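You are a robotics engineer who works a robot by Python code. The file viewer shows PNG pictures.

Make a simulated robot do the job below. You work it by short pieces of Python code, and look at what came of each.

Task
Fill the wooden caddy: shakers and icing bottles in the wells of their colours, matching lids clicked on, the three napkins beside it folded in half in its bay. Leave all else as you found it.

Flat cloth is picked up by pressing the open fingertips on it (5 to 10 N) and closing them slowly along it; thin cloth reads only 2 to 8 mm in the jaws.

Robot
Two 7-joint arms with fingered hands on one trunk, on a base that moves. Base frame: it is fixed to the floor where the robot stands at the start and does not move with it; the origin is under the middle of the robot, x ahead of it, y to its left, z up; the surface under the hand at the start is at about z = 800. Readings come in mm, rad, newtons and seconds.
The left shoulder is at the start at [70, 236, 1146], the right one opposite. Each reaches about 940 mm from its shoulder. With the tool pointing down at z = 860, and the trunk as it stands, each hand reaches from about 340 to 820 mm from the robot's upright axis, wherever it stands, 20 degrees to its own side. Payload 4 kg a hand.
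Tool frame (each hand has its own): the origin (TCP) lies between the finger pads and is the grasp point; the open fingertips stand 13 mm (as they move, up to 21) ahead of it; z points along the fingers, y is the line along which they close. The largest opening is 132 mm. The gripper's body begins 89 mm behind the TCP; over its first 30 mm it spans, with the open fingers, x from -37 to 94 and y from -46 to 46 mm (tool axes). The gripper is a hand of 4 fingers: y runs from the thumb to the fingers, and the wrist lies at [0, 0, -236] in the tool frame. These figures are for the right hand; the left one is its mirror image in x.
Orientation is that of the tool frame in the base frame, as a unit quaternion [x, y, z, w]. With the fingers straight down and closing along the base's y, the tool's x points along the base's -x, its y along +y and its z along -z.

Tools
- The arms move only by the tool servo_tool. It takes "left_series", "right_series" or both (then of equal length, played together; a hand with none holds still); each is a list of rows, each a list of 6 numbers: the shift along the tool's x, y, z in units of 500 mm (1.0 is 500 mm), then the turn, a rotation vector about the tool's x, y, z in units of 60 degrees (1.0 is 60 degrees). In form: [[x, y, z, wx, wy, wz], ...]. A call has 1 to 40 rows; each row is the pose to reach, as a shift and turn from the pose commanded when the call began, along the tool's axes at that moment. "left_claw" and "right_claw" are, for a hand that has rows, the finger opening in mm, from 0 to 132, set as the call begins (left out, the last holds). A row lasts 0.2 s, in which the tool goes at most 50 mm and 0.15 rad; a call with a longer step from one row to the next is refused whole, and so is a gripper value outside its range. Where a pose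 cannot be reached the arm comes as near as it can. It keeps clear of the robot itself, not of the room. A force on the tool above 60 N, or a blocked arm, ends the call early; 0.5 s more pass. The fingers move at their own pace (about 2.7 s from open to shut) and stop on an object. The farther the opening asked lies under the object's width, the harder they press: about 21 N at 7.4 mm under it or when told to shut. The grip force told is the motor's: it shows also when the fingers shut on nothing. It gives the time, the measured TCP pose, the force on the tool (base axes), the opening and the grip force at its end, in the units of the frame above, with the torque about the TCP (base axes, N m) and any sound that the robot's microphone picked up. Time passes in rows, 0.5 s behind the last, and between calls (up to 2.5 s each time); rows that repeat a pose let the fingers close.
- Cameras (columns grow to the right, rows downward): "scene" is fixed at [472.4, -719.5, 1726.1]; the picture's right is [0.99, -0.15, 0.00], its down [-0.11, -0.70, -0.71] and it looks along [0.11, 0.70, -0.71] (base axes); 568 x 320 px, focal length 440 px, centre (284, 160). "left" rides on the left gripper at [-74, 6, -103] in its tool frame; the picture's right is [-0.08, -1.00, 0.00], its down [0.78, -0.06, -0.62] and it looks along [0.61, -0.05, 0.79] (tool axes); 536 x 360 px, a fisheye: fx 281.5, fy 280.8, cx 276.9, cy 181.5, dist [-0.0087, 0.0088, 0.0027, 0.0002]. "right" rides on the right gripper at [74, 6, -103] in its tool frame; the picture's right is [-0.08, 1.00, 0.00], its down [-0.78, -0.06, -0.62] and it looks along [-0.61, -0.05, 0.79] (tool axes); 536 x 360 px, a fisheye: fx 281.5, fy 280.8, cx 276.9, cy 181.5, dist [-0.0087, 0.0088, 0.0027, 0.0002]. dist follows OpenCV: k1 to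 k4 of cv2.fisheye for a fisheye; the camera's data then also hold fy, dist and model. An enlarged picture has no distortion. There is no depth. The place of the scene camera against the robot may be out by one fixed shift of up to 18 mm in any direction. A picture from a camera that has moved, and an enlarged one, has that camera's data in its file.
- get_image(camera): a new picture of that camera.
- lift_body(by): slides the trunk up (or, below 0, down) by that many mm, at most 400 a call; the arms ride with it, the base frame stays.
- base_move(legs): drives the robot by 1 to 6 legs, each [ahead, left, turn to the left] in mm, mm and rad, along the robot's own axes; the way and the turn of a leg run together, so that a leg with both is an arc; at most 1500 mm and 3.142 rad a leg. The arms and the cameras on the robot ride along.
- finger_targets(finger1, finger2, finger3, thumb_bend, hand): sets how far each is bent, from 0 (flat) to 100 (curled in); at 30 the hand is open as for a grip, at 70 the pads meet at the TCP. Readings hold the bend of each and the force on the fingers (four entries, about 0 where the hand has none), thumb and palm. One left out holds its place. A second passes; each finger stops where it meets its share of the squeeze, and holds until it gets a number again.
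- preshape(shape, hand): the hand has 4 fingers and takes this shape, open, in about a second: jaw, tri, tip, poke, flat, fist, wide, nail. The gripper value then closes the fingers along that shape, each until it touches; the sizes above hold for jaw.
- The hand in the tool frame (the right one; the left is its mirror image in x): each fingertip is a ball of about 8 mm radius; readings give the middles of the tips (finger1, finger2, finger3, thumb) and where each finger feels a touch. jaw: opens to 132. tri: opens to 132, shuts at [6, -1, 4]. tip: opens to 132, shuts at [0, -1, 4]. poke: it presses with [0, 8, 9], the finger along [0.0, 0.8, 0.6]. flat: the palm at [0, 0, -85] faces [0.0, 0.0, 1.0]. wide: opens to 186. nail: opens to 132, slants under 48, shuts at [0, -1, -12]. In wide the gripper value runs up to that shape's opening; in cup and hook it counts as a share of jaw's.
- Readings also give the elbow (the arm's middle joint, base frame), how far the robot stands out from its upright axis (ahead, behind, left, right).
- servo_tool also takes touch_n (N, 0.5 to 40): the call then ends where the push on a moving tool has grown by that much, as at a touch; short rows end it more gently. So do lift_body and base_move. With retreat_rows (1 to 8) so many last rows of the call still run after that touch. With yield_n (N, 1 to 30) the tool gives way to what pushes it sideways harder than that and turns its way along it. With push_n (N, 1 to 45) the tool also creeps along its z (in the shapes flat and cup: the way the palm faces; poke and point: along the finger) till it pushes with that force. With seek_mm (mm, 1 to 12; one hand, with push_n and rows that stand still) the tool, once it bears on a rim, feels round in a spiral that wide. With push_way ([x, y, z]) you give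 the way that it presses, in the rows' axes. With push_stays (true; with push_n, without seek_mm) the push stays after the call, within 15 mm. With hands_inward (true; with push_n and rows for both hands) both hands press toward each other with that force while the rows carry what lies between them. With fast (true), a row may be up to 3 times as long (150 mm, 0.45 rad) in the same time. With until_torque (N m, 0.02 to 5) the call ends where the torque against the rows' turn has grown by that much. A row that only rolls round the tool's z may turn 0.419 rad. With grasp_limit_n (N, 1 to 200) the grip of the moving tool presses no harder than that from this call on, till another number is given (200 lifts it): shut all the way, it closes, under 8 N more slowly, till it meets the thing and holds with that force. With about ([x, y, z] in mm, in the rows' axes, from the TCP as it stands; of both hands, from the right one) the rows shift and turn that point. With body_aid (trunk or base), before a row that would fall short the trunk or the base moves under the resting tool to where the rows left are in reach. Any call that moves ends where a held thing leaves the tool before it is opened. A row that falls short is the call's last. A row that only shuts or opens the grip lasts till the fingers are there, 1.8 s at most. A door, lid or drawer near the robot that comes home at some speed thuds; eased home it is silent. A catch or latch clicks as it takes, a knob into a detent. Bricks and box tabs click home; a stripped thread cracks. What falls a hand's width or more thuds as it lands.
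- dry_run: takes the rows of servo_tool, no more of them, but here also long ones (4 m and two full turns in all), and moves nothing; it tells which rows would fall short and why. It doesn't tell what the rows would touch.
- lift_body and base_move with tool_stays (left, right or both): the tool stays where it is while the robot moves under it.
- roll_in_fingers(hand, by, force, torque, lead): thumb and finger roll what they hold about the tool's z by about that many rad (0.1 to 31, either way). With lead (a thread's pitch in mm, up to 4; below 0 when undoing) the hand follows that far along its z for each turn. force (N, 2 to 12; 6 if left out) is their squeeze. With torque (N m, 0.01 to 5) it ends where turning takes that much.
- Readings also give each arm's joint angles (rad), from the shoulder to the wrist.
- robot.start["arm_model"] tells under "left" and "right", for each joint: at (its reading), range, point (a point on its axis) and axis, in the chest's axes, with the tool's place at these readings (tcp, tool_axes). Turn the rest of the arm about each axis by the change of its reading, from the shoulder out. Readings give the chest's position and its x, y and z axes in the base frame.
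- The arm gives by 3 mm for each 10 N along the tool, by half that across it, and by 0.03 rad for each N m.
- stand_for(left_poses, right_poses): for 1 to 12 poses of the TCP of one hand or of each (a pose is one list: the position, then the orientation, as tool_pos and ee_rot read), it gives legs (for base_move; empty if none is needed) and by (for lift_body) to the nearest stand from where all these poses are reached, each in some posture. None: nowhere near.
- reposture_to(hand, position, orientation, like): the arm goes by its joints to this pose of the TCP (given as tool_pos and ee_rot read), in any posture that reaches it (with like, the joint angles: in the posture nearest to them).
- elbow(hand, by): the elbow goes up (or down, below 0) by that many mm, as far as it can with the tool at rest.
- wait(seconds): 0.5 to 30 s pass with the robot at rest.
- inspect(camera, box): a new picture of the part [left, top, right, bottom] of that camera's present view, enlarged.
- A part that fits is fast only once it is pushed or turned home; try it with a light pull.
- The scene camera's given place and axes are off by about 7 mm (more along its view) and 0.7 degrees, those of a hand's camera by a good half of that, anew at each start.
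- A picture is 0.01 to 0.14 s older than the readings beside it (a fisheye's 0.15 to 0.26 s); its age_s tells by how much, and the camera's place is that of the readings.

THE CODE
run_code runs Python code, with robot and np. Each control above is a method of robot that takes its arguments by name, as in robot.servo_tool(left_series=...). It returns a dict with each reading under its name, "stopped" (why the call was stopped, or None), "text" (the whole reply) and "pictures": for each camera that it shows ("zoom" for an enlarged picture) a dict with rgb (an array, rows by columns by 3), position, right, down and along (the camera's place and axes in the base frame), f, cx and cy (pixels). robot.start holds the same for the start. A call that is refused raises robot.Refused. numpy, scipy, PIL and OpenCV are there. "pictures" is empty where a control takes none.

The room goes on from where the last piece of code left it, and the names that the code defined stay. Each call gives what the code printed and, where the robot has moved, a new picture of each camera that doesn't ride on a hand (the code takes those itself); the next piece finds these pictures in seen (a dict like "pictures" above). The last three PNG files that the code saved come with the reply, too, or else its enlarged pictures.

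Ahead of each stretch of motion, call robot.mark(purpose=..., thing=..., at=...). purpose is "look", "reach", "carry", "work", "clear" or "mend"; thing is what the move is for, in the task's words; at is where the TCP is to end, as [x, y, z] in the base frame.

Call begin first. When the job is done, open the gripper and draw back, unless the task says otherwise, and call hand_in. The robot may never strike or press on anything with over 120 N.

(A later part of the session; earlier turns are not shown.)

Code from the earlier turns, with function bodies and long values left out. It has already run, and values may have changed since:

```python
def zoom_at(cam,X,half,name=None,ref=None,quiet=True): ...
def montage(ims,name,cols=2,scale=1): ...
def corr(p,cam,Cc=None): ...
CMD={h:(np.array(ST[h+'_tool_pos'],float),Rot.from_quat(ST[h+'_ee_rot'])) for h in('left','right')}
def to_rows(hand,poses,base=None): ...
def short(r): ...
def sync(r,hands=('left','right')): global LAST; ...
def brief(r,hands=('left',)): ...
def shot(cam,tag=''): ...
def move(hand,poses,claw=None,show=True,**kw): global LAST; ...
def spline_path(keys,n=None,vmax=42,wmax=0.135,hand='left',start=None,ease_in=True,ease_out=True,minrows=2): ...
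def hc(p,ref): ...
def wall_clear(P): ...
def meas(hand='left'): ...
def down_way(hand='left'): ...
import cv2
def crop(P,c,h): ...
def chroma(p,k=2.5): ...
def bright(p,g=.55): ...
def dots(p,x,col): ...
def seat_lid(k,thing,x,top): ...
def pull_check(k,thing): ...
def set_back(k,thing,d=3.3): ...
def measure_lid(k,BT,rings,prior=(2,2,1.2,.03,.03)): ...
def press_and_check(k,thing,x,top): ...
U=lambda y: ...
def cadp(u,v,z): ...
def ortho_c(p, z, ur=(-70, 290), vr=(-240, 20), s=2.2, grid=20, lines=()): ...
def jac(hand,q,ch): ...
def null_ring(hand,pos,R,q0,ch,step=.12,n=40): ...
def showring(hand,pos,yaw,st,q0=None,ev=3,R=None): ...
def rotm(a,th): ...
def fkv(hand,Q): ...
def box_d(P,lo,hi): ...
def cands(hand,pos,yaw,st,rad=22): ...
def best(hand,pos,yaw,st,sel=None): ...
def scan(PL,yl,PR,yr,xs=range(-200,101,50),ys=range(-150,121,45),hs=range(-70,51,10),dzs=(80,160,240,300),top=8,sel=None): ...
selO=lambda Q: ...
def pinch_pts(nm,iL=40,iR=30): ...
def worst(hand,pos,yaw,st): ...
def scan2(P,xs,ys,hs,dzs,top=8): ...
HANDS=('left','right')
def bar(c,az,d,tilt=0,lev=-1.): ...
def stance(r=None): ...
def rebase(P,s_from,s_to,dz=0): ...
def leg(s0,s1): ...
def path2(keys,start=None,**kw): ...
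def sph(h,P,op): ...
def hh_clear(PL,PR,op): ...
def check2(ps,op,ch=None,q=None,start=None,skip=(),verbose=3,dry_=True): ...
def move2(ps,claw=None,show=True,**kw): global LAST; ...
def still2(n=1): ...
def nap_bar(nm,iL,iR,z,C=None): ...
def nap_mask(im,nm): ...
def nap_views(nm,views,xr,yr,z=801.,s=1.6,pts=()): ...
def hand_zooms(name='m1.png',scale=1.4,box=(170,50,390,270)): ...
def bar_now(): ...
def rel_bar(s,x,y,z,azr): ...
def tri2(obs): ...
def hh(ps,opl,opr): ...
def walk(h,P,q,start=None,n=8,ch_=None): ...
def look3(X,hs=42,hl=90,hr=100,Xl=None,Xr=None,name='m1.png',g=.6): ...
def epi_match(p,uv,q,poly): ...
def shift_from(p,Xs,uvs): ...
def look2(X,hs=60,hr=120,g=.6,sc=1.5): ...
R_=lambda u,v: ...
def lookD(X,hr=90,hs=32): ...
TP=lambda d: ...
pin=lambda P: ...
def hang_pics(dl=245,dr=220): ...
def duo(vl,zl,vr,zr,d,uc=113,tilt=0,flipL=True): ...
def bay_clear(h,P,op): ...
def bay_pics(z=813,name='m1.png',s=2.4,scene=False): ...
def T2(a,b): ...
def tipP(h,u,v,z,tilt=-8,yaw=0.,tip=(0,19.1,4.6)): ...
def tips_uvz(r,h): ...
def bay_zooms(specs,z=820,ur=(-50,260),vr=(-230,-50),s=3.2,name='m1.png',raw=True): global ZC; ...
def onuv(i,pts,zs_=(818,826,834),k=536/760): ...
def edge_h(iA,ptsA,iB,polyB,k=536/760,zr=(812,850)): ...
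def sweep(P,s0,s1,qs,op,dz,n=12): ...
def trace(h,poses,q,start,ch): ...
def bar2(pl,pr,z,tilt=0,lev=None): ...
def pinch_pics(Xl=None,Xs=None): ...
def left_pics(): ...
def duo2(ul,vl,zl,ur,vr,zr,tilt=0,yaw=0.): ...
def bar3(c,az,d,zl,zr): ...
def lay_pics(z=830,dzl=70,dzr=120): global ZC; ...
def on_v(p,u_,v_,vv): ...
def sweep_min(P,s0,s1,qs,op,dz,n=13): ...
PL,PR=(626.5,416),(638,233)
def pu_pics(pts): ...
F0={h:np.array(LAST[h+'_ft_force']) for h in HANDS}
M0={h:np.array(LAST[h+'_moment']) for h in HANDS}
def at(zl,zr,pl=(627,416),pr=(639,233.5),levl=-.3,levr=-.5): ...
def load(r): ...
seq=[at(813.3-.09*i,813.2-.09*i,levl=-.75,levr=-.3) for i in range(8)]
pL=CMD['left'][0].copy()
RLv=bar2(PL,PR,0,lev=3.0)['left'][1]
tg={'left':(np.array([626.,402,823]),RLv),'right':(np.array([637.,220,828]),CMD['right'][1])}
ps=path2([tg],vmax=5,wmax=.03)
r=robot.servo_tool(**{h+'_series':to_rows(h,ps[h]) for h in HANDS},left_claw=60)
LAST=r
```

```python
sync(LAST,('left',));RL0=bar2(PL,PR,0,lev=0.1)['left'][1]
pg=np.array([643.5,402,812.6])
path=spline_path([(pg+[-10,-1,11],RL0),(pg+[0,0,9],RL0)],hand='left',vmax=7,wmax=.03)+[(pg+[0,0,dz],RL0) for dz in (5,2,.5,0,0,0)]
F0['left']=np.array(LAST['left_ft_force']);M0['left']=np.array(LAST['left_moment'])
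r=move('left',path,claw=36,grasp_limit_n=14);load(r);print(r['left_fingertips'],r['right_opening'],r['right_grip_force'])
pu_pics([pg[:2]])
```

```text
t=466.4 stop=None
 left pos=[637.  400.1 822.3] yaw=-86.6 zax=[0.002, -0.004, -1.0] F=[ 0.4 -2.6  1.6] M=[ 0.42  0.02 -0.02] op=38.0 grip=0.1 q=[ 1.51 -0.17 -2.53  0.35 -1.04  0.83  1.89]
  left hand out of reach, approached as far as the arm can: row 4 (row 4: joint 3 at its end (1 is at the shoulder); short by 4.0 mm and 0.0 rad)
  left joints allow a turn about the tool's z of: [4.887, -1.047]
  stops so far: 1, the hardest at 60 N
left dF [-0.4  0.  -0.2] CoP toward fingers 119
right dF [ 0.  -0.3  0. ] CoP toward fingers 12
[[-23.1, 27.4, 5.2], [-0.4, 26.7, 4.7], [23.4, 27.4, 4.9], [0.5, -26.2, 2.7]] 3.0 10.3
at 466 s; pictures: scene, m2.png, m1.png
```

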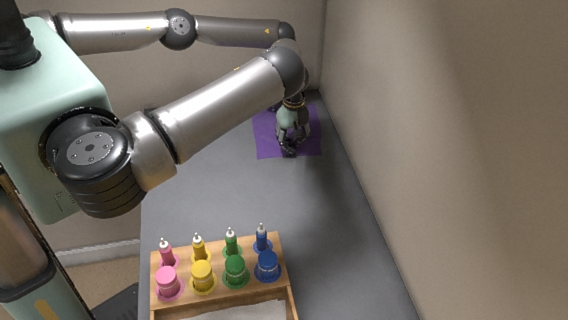

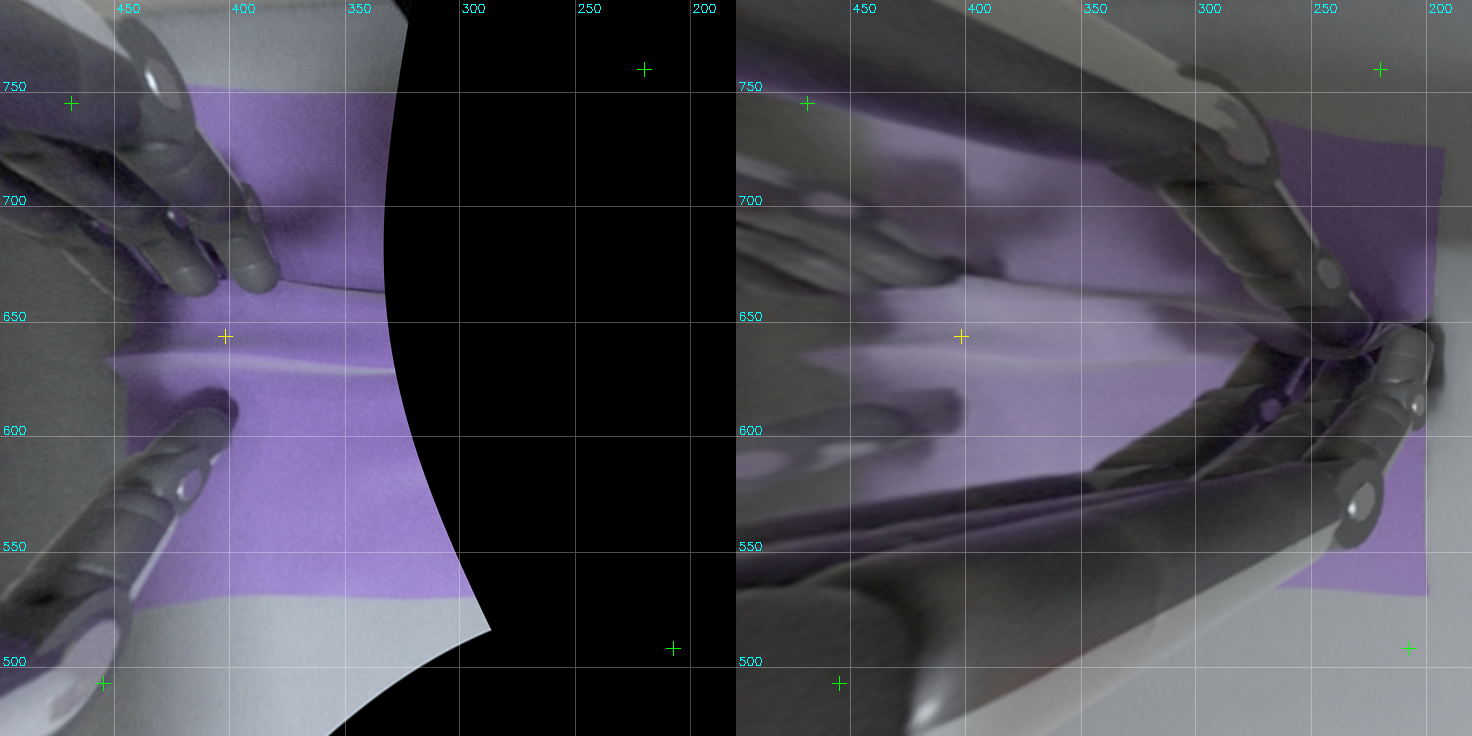

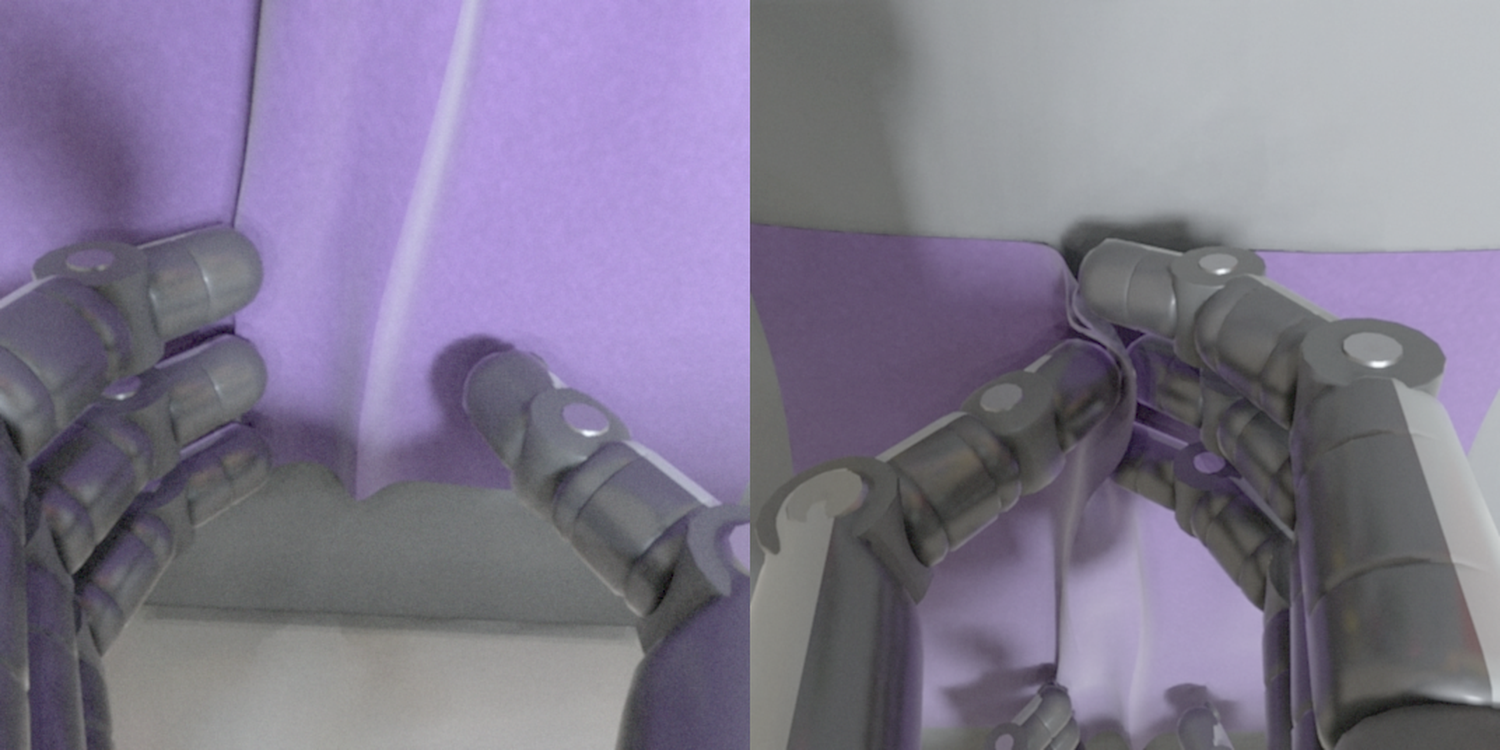

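```python
r=robot.lift_body(by=-60,tool_stays='both');sync(r);brief(r,HANDS);print(r['left_elbow'],wall_clear(np.array(r['left_elbow'])))
pg=np.array([643.,402,812.6])
path=spline_path([(pg+[0,0,9],RL0)],hand='left',vmax=7,wmax=.03)+[(pg+[0,0,dz],RL0) for dz in (5,2,.5,0,0,0)]
print(short(robot.dry_run(left_series=to_rows('left',path))))
check2({'left':path,'right':[CMD['right']]*len(path)},36,verbose=4,dry_=False)
```

```text
t=468.0 stop=None
 left pos=[637.8 401.  824.3] yaw=-86.6 zax=[0.004, -0.001, -1.0] F=[ 0.5 -2.8  1.6] M=[ 0.47  0.06 -0.03] op=36.0 grip=0.1 q=[ 1.64 -0.13 -2.42  0.46 -1.17  0.78  1.81]
 right pos=[637.5 220.4 827.2] yaw=93.8 zax=[-0.006, -0.0, -1.0] F=[-0.4 -0.1  0.8] M=[-0.01 -0.08  0.04] op=3.0 grip=10.2 q=[ 1.8   0.05 -2.15  1.17 -1.12  0.42  0.06]
  stops so far: 1, the hardest at 60 N
[350.0, 292.9, 1172.9] [202.87]
every row is in reach
   left 1 [640. 402. 823.] [ 1.63 -0.16 -2.55  0.43 -1.08  0.89  1.89] 0 [ 354.  287. 1167.]
   left 5 [643. 402. 813.] [ 1.61 -0.16 -2.55  0.42 -1.06  0.88  1.9 ] 3 [ 354.  286. 1161.]
   left 8 [643. 402. 813.] [ 1.61 -0.16 -2.55  0.42 -1.06  0.88  1.9 ] 3 [ 354.  286. 1160.]
left ik err 3.0 elbow-wall 209 joint margin [1.34 0.24 0.02 0.39 0.39 1.11 1.1 ] clear (np.float64(51.146786045982765), 'wall')
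   right 1 [638. 220. 827.] [ 1.79  0.04 -2.16  1.14 -1.12  0.44  0.04] 0 [ 554.  -43. 1232.]
   right 5 [638. 220. 827.] [ 1.79  0.04 -2.16  1.14 -1.12  0.44  0.04] 0 [ 554.  -43. 1232.]
   right 8 [638. 220. 827.] [ 1.79  0.04 -2.16  1.14 -1.12  0.44  0.04] 0 [ 554.  -43. 1232.]
right ik err 0.1 elbow-wall 259 joint margin [1.18 0.44 0.41 1.11 0.35 1.57 2.96] clear (np.float64(90.09761926889905), 'wall')
rows 8 hand-hand 26.1
at 468 s; pictures: scene
```

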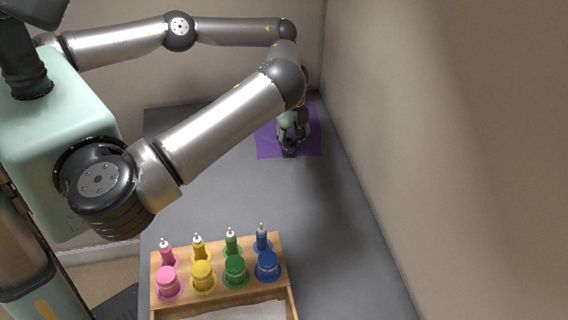

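```python
pg=np.array([642.5,398,812.6])
path=spline_path([(pg+[0,0,8],RL0)],hand='left',vmax=7,wmax=.03)+[(pg+[0,0,dz],RL0) for dz in (4.5,2,.5,0,0,0)]
F0['left']=np.array(LAST['left_ft_force']);M0['left']=np.array(LAST['left_moment'])
r=move('left',path);load(r);print(r['left_fingertips'],r['right_opening'],r['right_grip_force'])
pu_pics([pg[:2]])
```

```text
t=470.0 stop=None
 left pos=[642.7 397.4 814.1] yaw=-86.2 zax=[0.001, -0.001, -1.0] F=[-0.7 -2.9  5.9] M=[ 0.48 -0.06  0.  ] op=35.0 grip=0.0 q=[ 1.61 -0.17 -2.51  0.41 -1.11  0.86  1.87]
  left_mean force: [-0.25, -3.0, 5.83]
  right_mean force: [-0.37, 0.13, 0.25]
  left joints allow a turn about the tool's z of: [4.887, -1.222]
  stops so far: 1, the hardest at 60 N
left dF [-0.8 -0.2  4.2] CoP toward fingers 28
right dF [ 0.   0.1 -0. ] CoP toward fingers -29
[[-22.9, 24.2, 5.3], [-0.3, 25.0, 4.9], [22.9, 26.1, 5.0], [-0.1, -26.6, 3.3]] 3.0 10.0
at 470 s; pictures: scene, m2.png, m1.png
```

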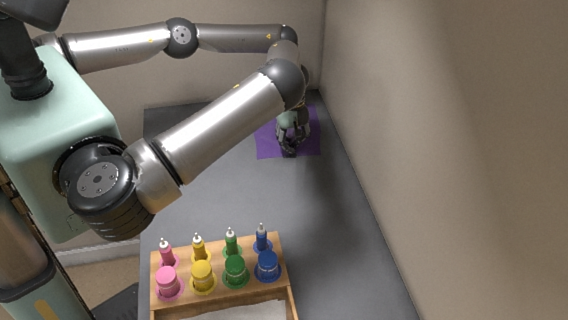

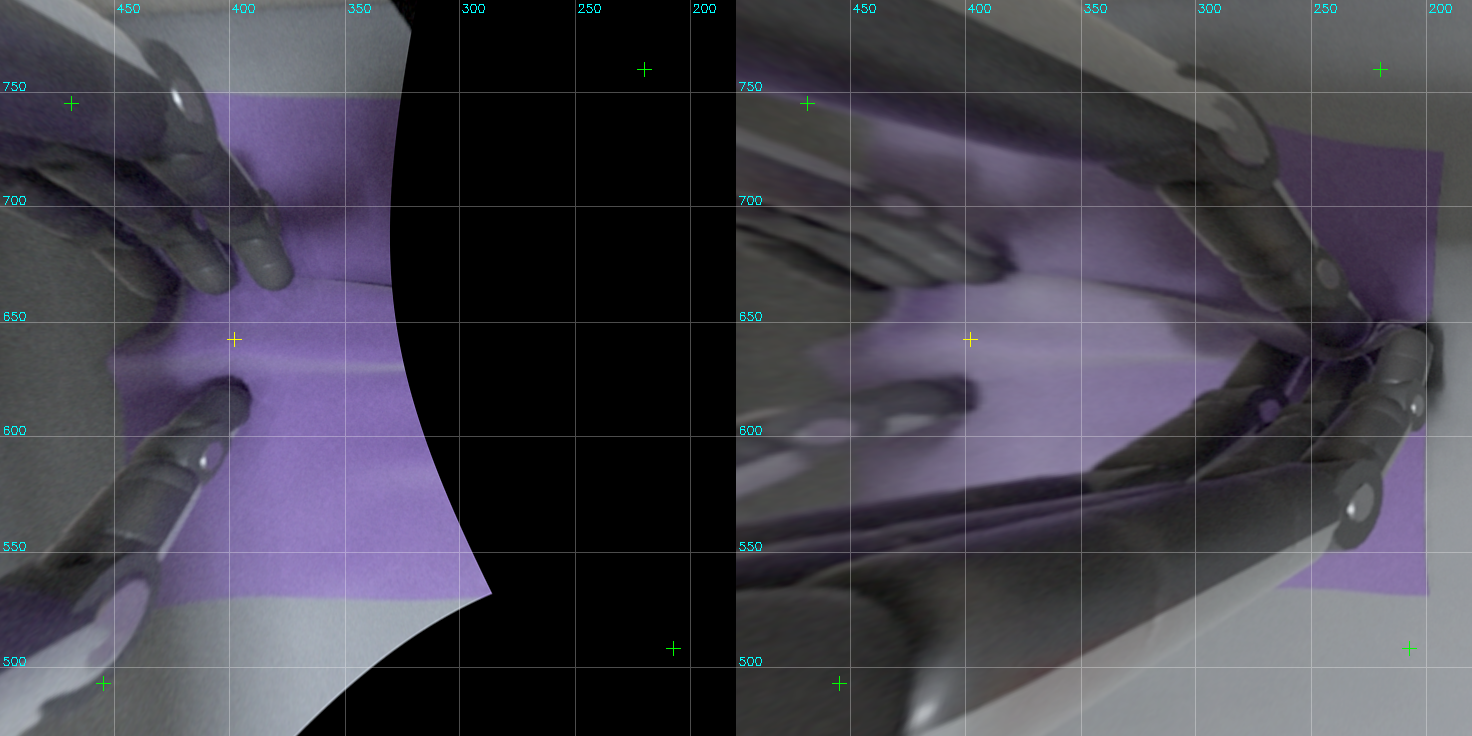

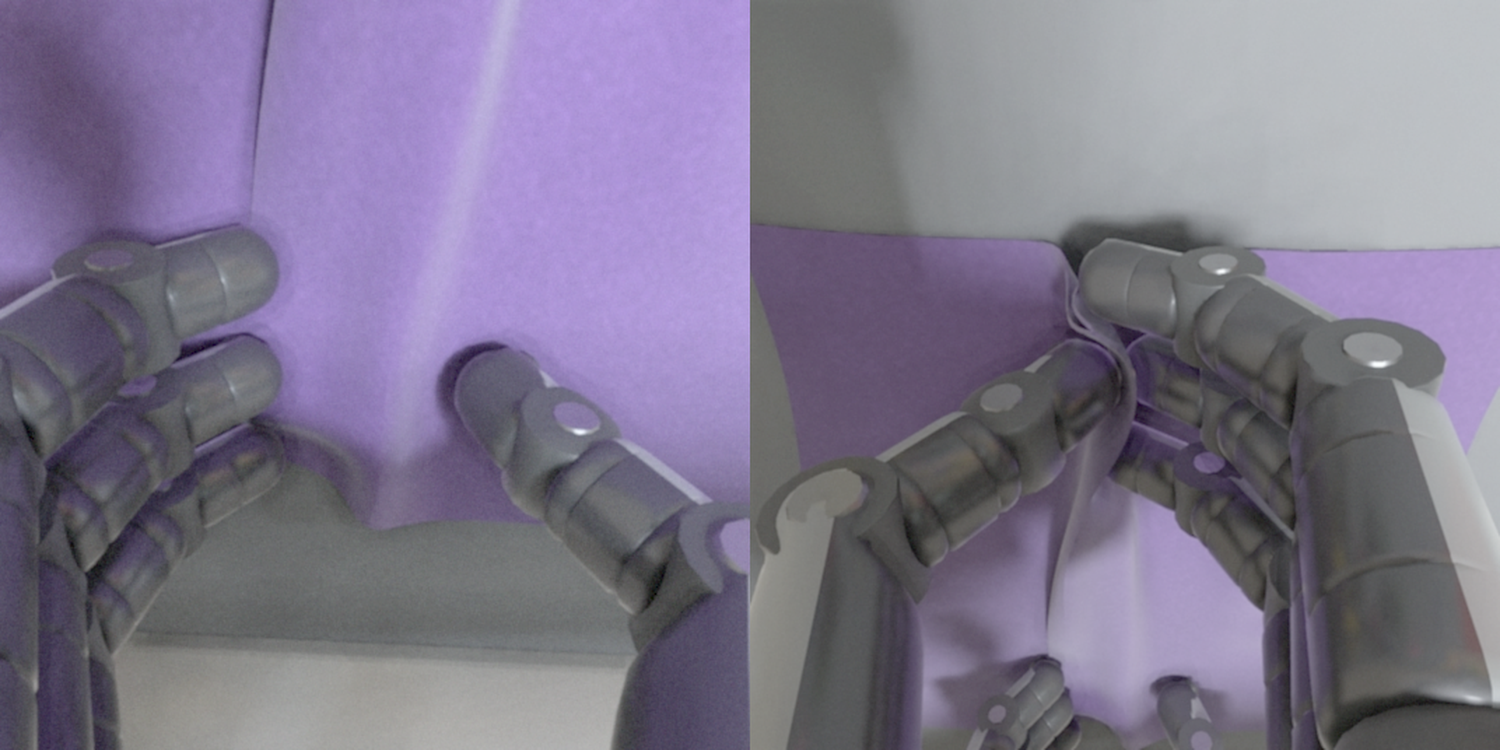

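```python
RL1=bar2(PL,PR,0,lev=-0.8)['left'][1]
robot.mark(purpose='work',thing='pinch the purple napkin at its middle',at=[float(x) for x in pg])
r=move('left',[(pg+[0,0,-.1*i],RL1) for i in range(5)],claw=8);load(r);print(r['left_fingertips'],r['right_opening'],r['right_grip_force'])
pu_pics([pg[:2]])
```

```text
t=471.5 stop=None
 left pos=[642.5 396.7 811.5] yaw=-86.3 zax=[0.011, -0.005, -1.0] F=[ 0.7 -2.7  3.5] M=[ 0.37  0.01 -0.01] op=9.9 grip=11.0 q=[ 1.61 -0.15 -2.44  0.42 -1.14  0.79  1.84]
  left joints allow a turn about the tool's z of: [5.061, -1.222]
  stops so far: 1, the hardest at 60 N
left dF [0.2 0.1 1.9] CoP toward fingers 23
right dF [-0.3  0.  -0.1] CoP toward fingers -104
[[-23.3, 6.7, 3.0], [0.6, 10.3, 3.6], [22.4, 7.6, 3.0], [0.4, -4.6, -1.1]] 3.0 9.7
at 471 s; pictures: scene, m2.png, m1.png
```

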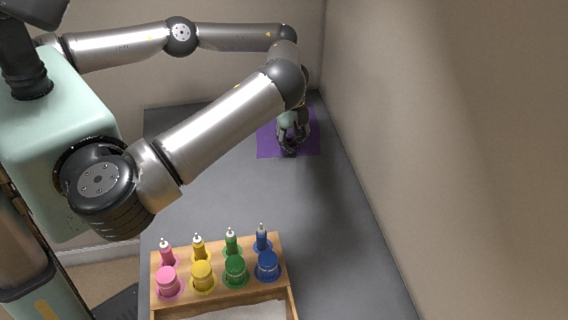

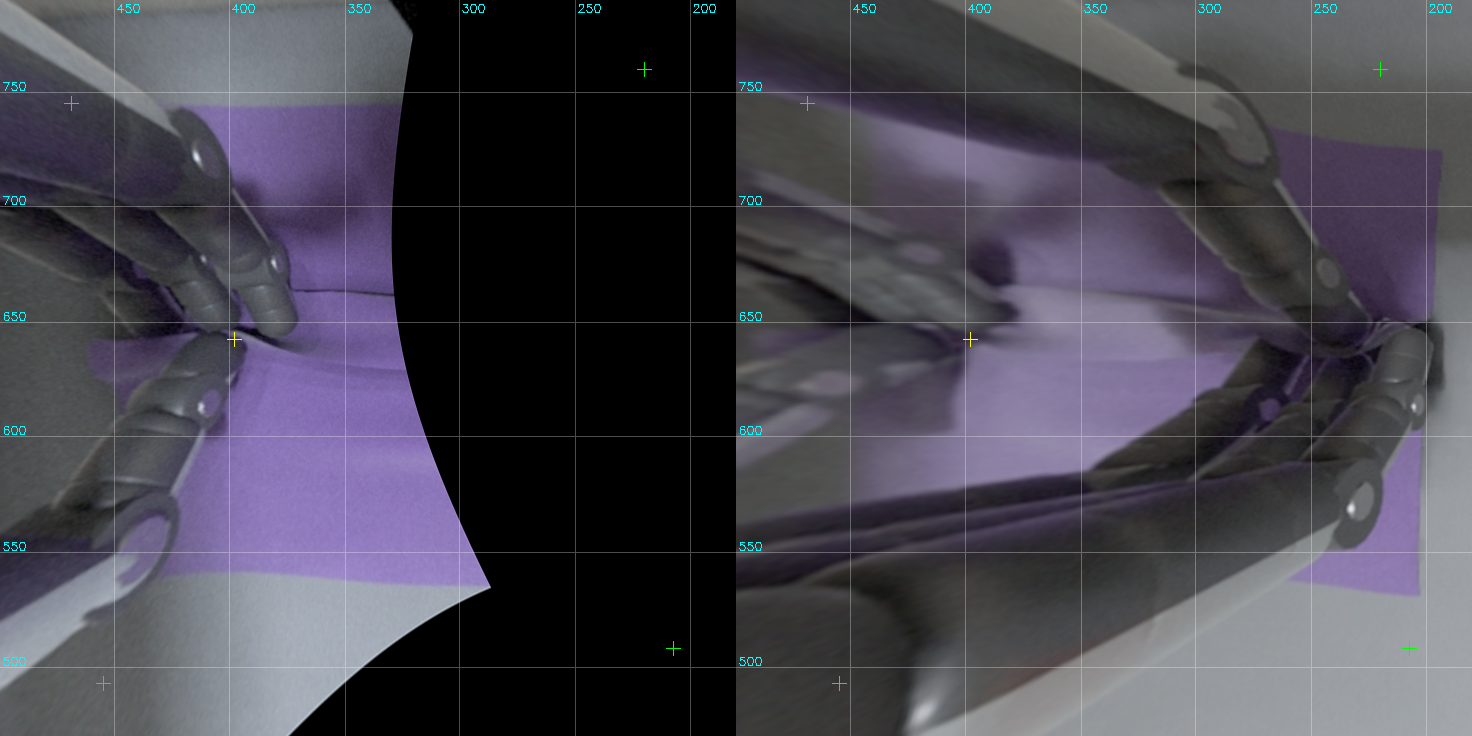

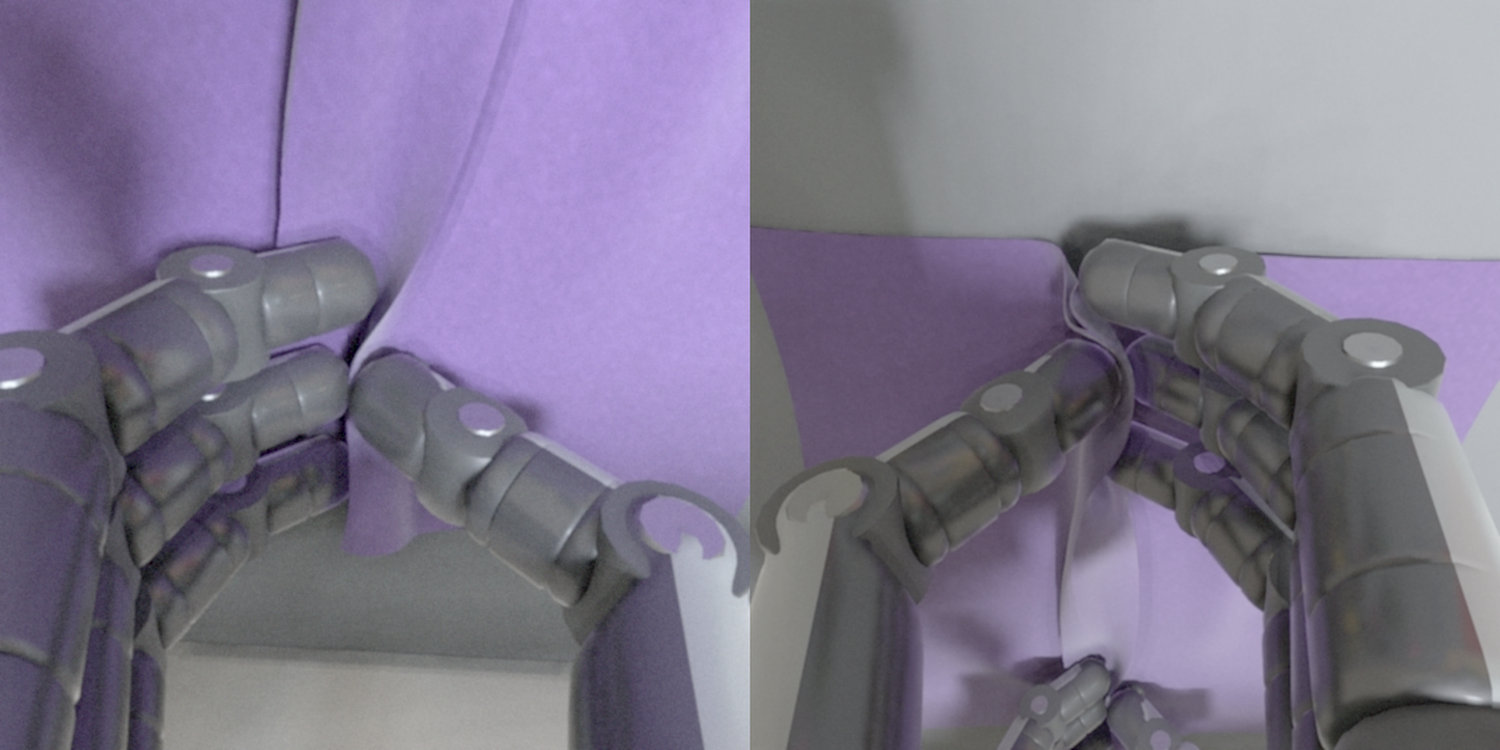

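```python
robot.mark(purpose='carry',thing='purple napkin',at=[625,300,900])
r=move('left',[(pg+[0,0,0],RL1),(pg+[0,0,.5],RL1)],claw=0,grasp_limit_n=9);print(r['left_fingertips'])
up={'left':(pg+[-6,-7,26],RL1),'right':(CMD['right'][0]+[-3,-1,14],CMD['right'][1])}
r=move2(path2([up],vmax=6));print(r['left_fingertips'],r['right_fingertips'])
V,W,sz=pinch_pics()
```

```text
t=472.4 stop=None
 left pos=[642.3 397.1 813.3] yaw=-86.3 zax=[0.011, -0.005, -1.0] F=[ 0.4 -3.6  3.4] M=[ 0.43  0.07 -0.03] op=4.0 grip=9.6 q=[ 1.61 -0.15 -2.45  0.42 -1.14  0.81  1.84]
  left joints allow a turn about the tool's z of: [5.061, -1.222]
  stops so far: 1, the hardest at 60 N
[[-22.1, 6.0, 3.9], [-0.6, 11.2, 4.9], [23.1, 7.4, 4.4], [0.7, -6.5, 1.5]]
t=474.2 stop=None
 left pos=[636.1 390.2 837.9] yaw=-86.2 zax=[0.011, -0.002, -1.0] F=[ 0.5 -2.8  1.5] M=[0.47 0.04 0.  ] op=0.0 grip=9.0 q=[ 1.67 -0.08 -2.26  0.54 -1.25  0.64  1.79]
 right pos=[634.6 219.5 840.5] yaw=93.8 zax=[-0.006, -0.0, -1.0] F=[-0.7  0.   0. ] M=[-0.04 -0.14  0.04] op=3.0 grip=10.2 q=[ 1.82  0.06 -2.13  1.2  -1.14  0.43  0.06]
  left joints allow a turn about the tool's z of: [5.061, -1.396]
  right joints allow a turn about the tool's z of: [3.142, -3.316]
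  stops so far: 1, the hardest at 60 N
[[-22.9, 1.8, 3.7], [-0.1, 11.0, 6.0], [22.5, 2.6, 4.2], [0.1, -5.0, 1.4]] [[23.5, 3.4, 2.7], [-0.4, 8.1, 5.6], [-23.0, 2.2, 3.1], [0.5, -8.2, 1.6]]
at 474 s; pictures: scene, m1.png
```

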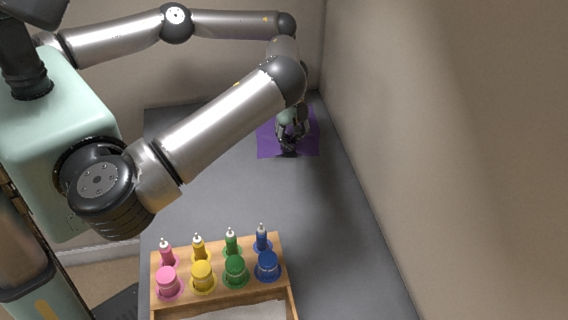

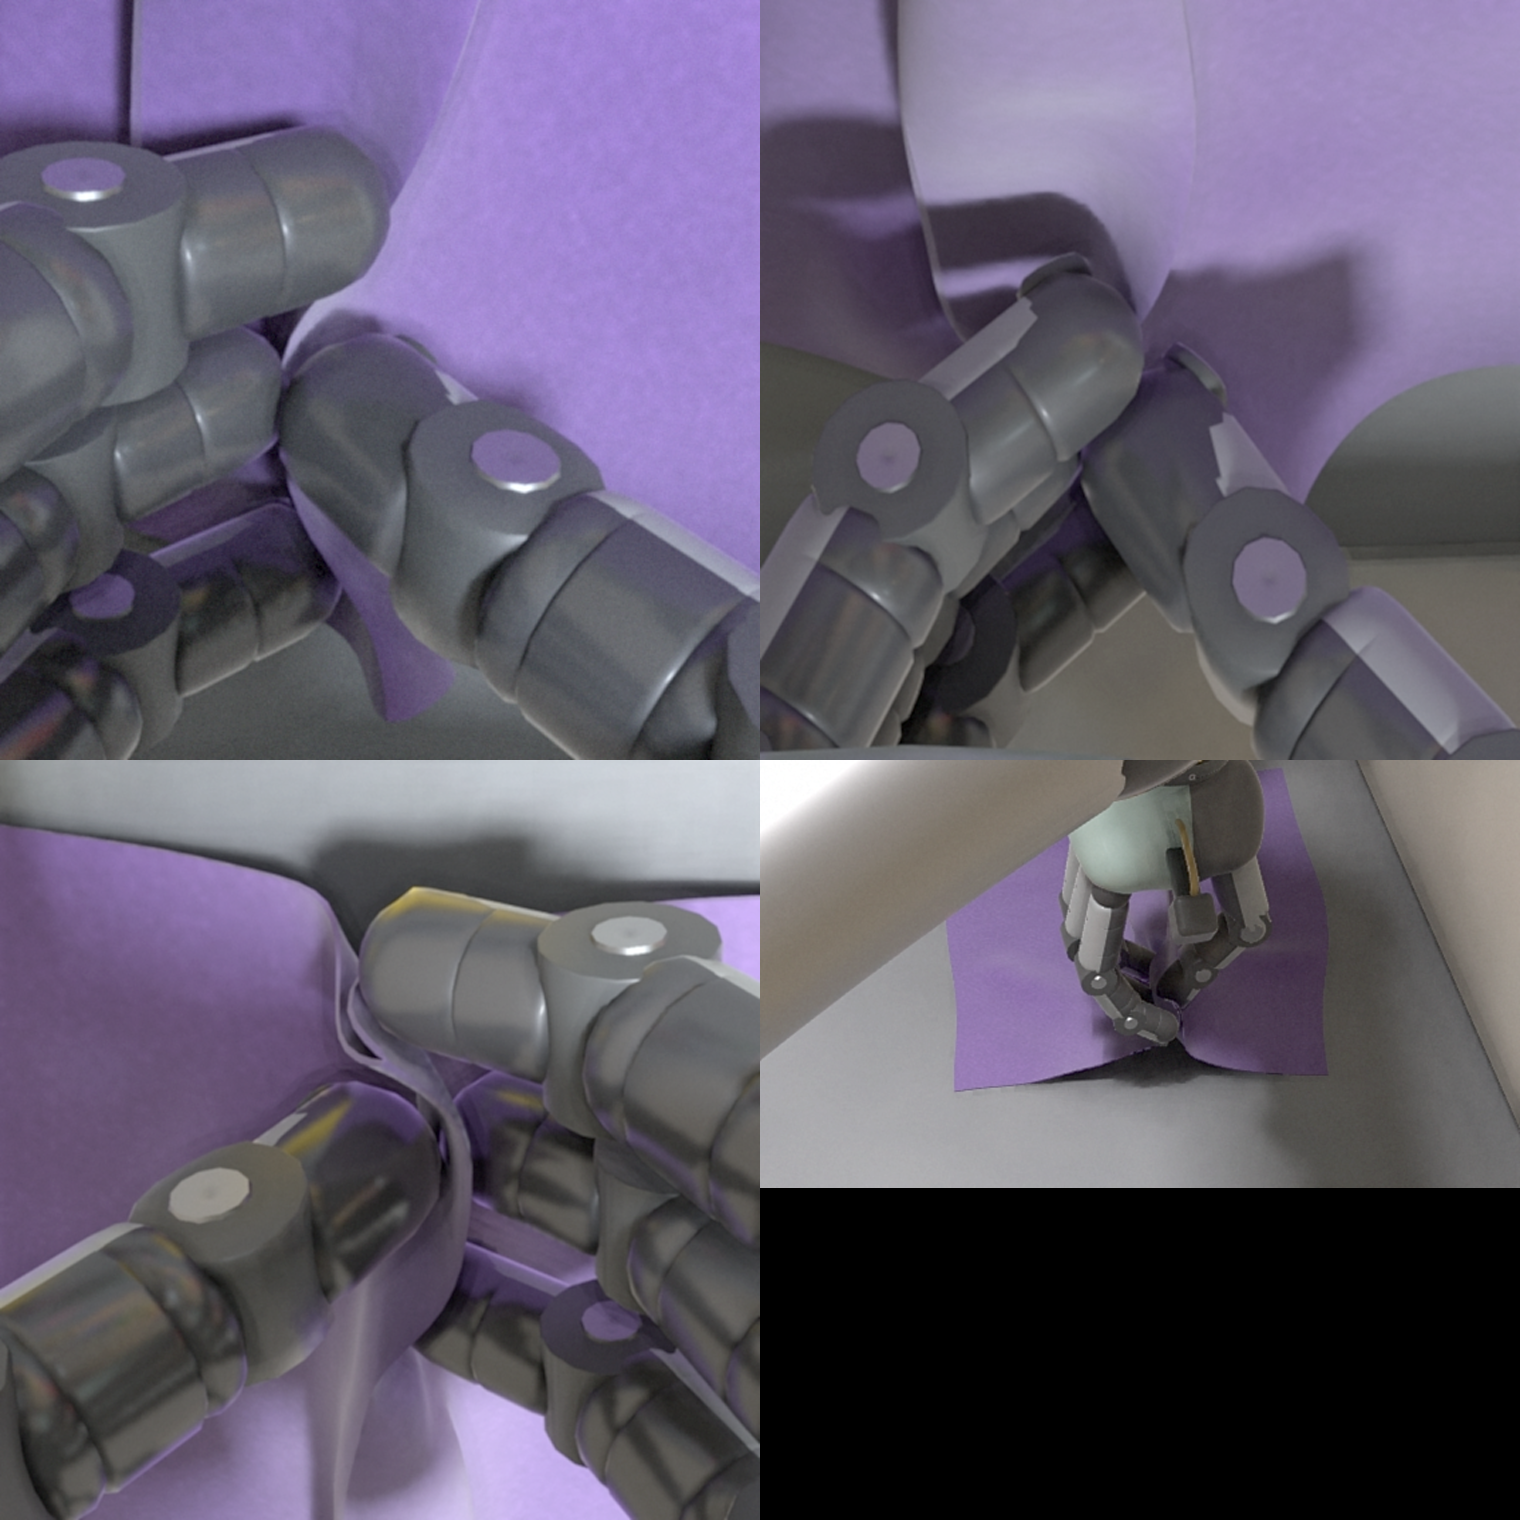

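```python
up={'left':(CMD['left'][0]+[0,-3,42],RL0),'right':(CMD['right'][0]+[0,-3,42],CMD['right'][1])}
r=move2(path2([up],vmax=10));print(r['left_fingertips'],r['right_fingertips'])
pu_pics([meas('left')[0][:2],meas('right')[0][:2]])
```

```text
t=475.9 stop=None
 left pos=[636.  387.1 880.3] yaw=-86.2 zax=[0.001, -0.001, -1.0] F=[ 0.5 -2.7  1.2] M=[ 0.45  0.06 -0.03] op=0.0 grip=9.0 q=[ 1.76 -0.09 -2.31  0.57 -1.28  0.73  1.81]
 right pos=[634.1 216.5 882.8] yaw=93.8 zax=[-0.006, -0.0, -1.0] F=[-0.5 -0.4  0.2] M=[ 0.03 -0.11  0.04] op=3.0 grip=9.9 q=[ 1.9   0.08 -2.1   1.23 -1.19  0.47  0.06]
  left joints allow a turn about the tool's z of: [5.061, -1.396]
  right joints allow a turn about the tool's z of: [2.967, -3.316]
  stops so far: 1, the hardest at 60 N
[[-22.9, 1.8, 3.7], [-0.7, 10.8, 6.7], [22.5, 2.6, 4.2], [0.1, -5.0, 1.4]] [[23.5, 3.4, 2.7], [-0.4, 8.1, 5.6], [-23.0, 2.2, 3.1], [0.5, -8.2, 1.6]]
at 476 s; pictures: scene, m2.png, m1.png
```

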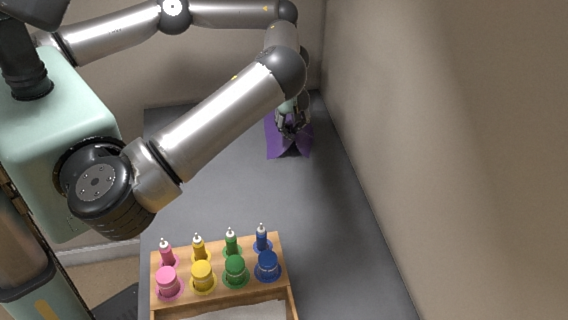

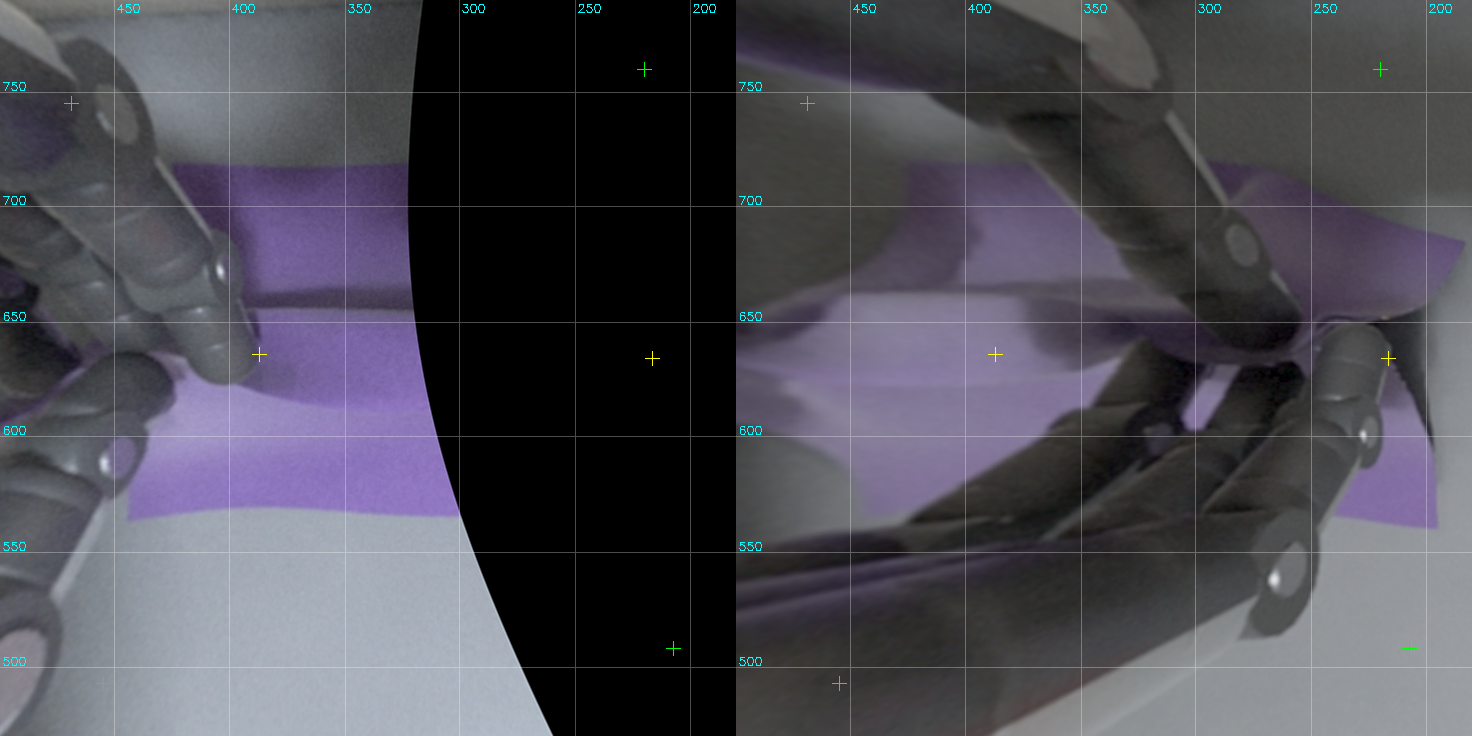

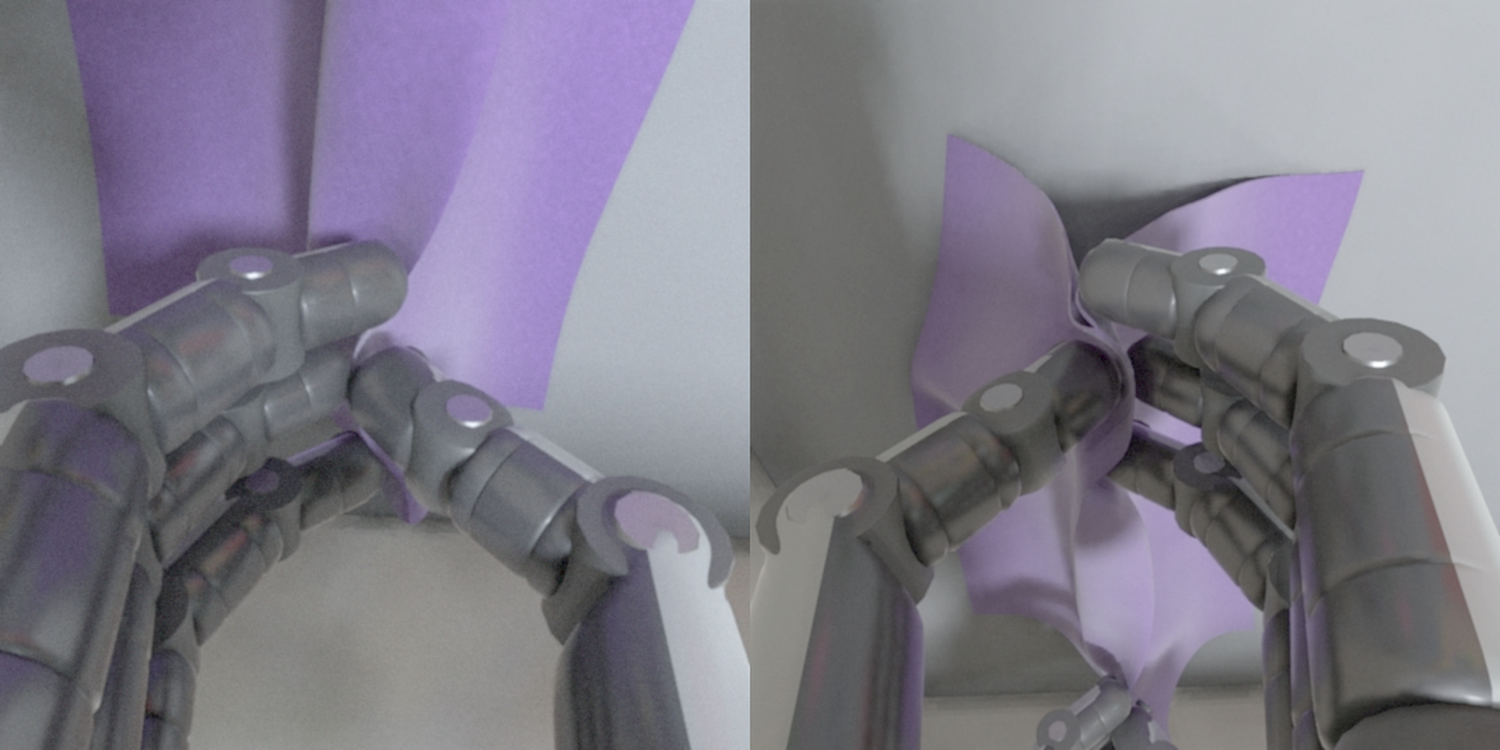

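```python
robot.mark(purpose='carry',thing='purple napkin',at=[float(x) for x in cadp(108,-165,845)])
r=robot.lift_body(by=170);sync(r);brief(r,HANDS);print(r['left_fingertips'])
V=shot('left');W=shot('right');S=shot('scene');pl,pr=meas('left')[0],meas('right')[0]
a=hc(zoom_at('left',pl-[0,-20,70],95,None,V),V);b=hc(zoom_at('right',pr-[0,-10,90],80,None,W),W);z=corr(zoom_at('scene',pr-[0,-60,70],50,None,S),'scene');c=hc(zoom_at('right',pl-[0,-20,70],60,None,W),W)
ZC=[a,b,z,c];montage([cv2.resize(bright(p,.7)['rgb'],(760,int(760*p['rgb'].shape[0]/p['rgb'].shape[1])),interpolation=cv2.INTER_CUBIC)[:760] for p in ZC],'m1.png',cols=2)
```

```text
t=478.6 stop=None
 left pos=[ 636.8  387.5 1049.1] yaw=-86.3 zax=[-0.003, -0.003, -1.0] F=[ 0.6 -2.8  1.7] M=[ 0.46  0.07 -0.02] op=0.0 grip=9.3 q=[ 1.76 -0.1  -2.33  0.56 -1.27  0.75  1.8 ]
 right pos=[ 634.8  215.9 1051.7] yaw=93.8 zax=[-0.006, -0.0, -1.0] F=[-0.2 -0.1  0.2] M=[-0.02 -0.05  0.04] op=3.0 grip=9.8 q=[ 1.9   0.08 -2.11  1.24 -1.19  0.48  0.06]
  stops so far: 1, the hardest at 60 N
[[-22.9, 1.8, 3.7], [-0.7, 10.8, 6.7], [22.5, 2.6, 4.2], [0.1, -5.0, 1.4]]
at 479 s; pictures: scene, m1.png
```

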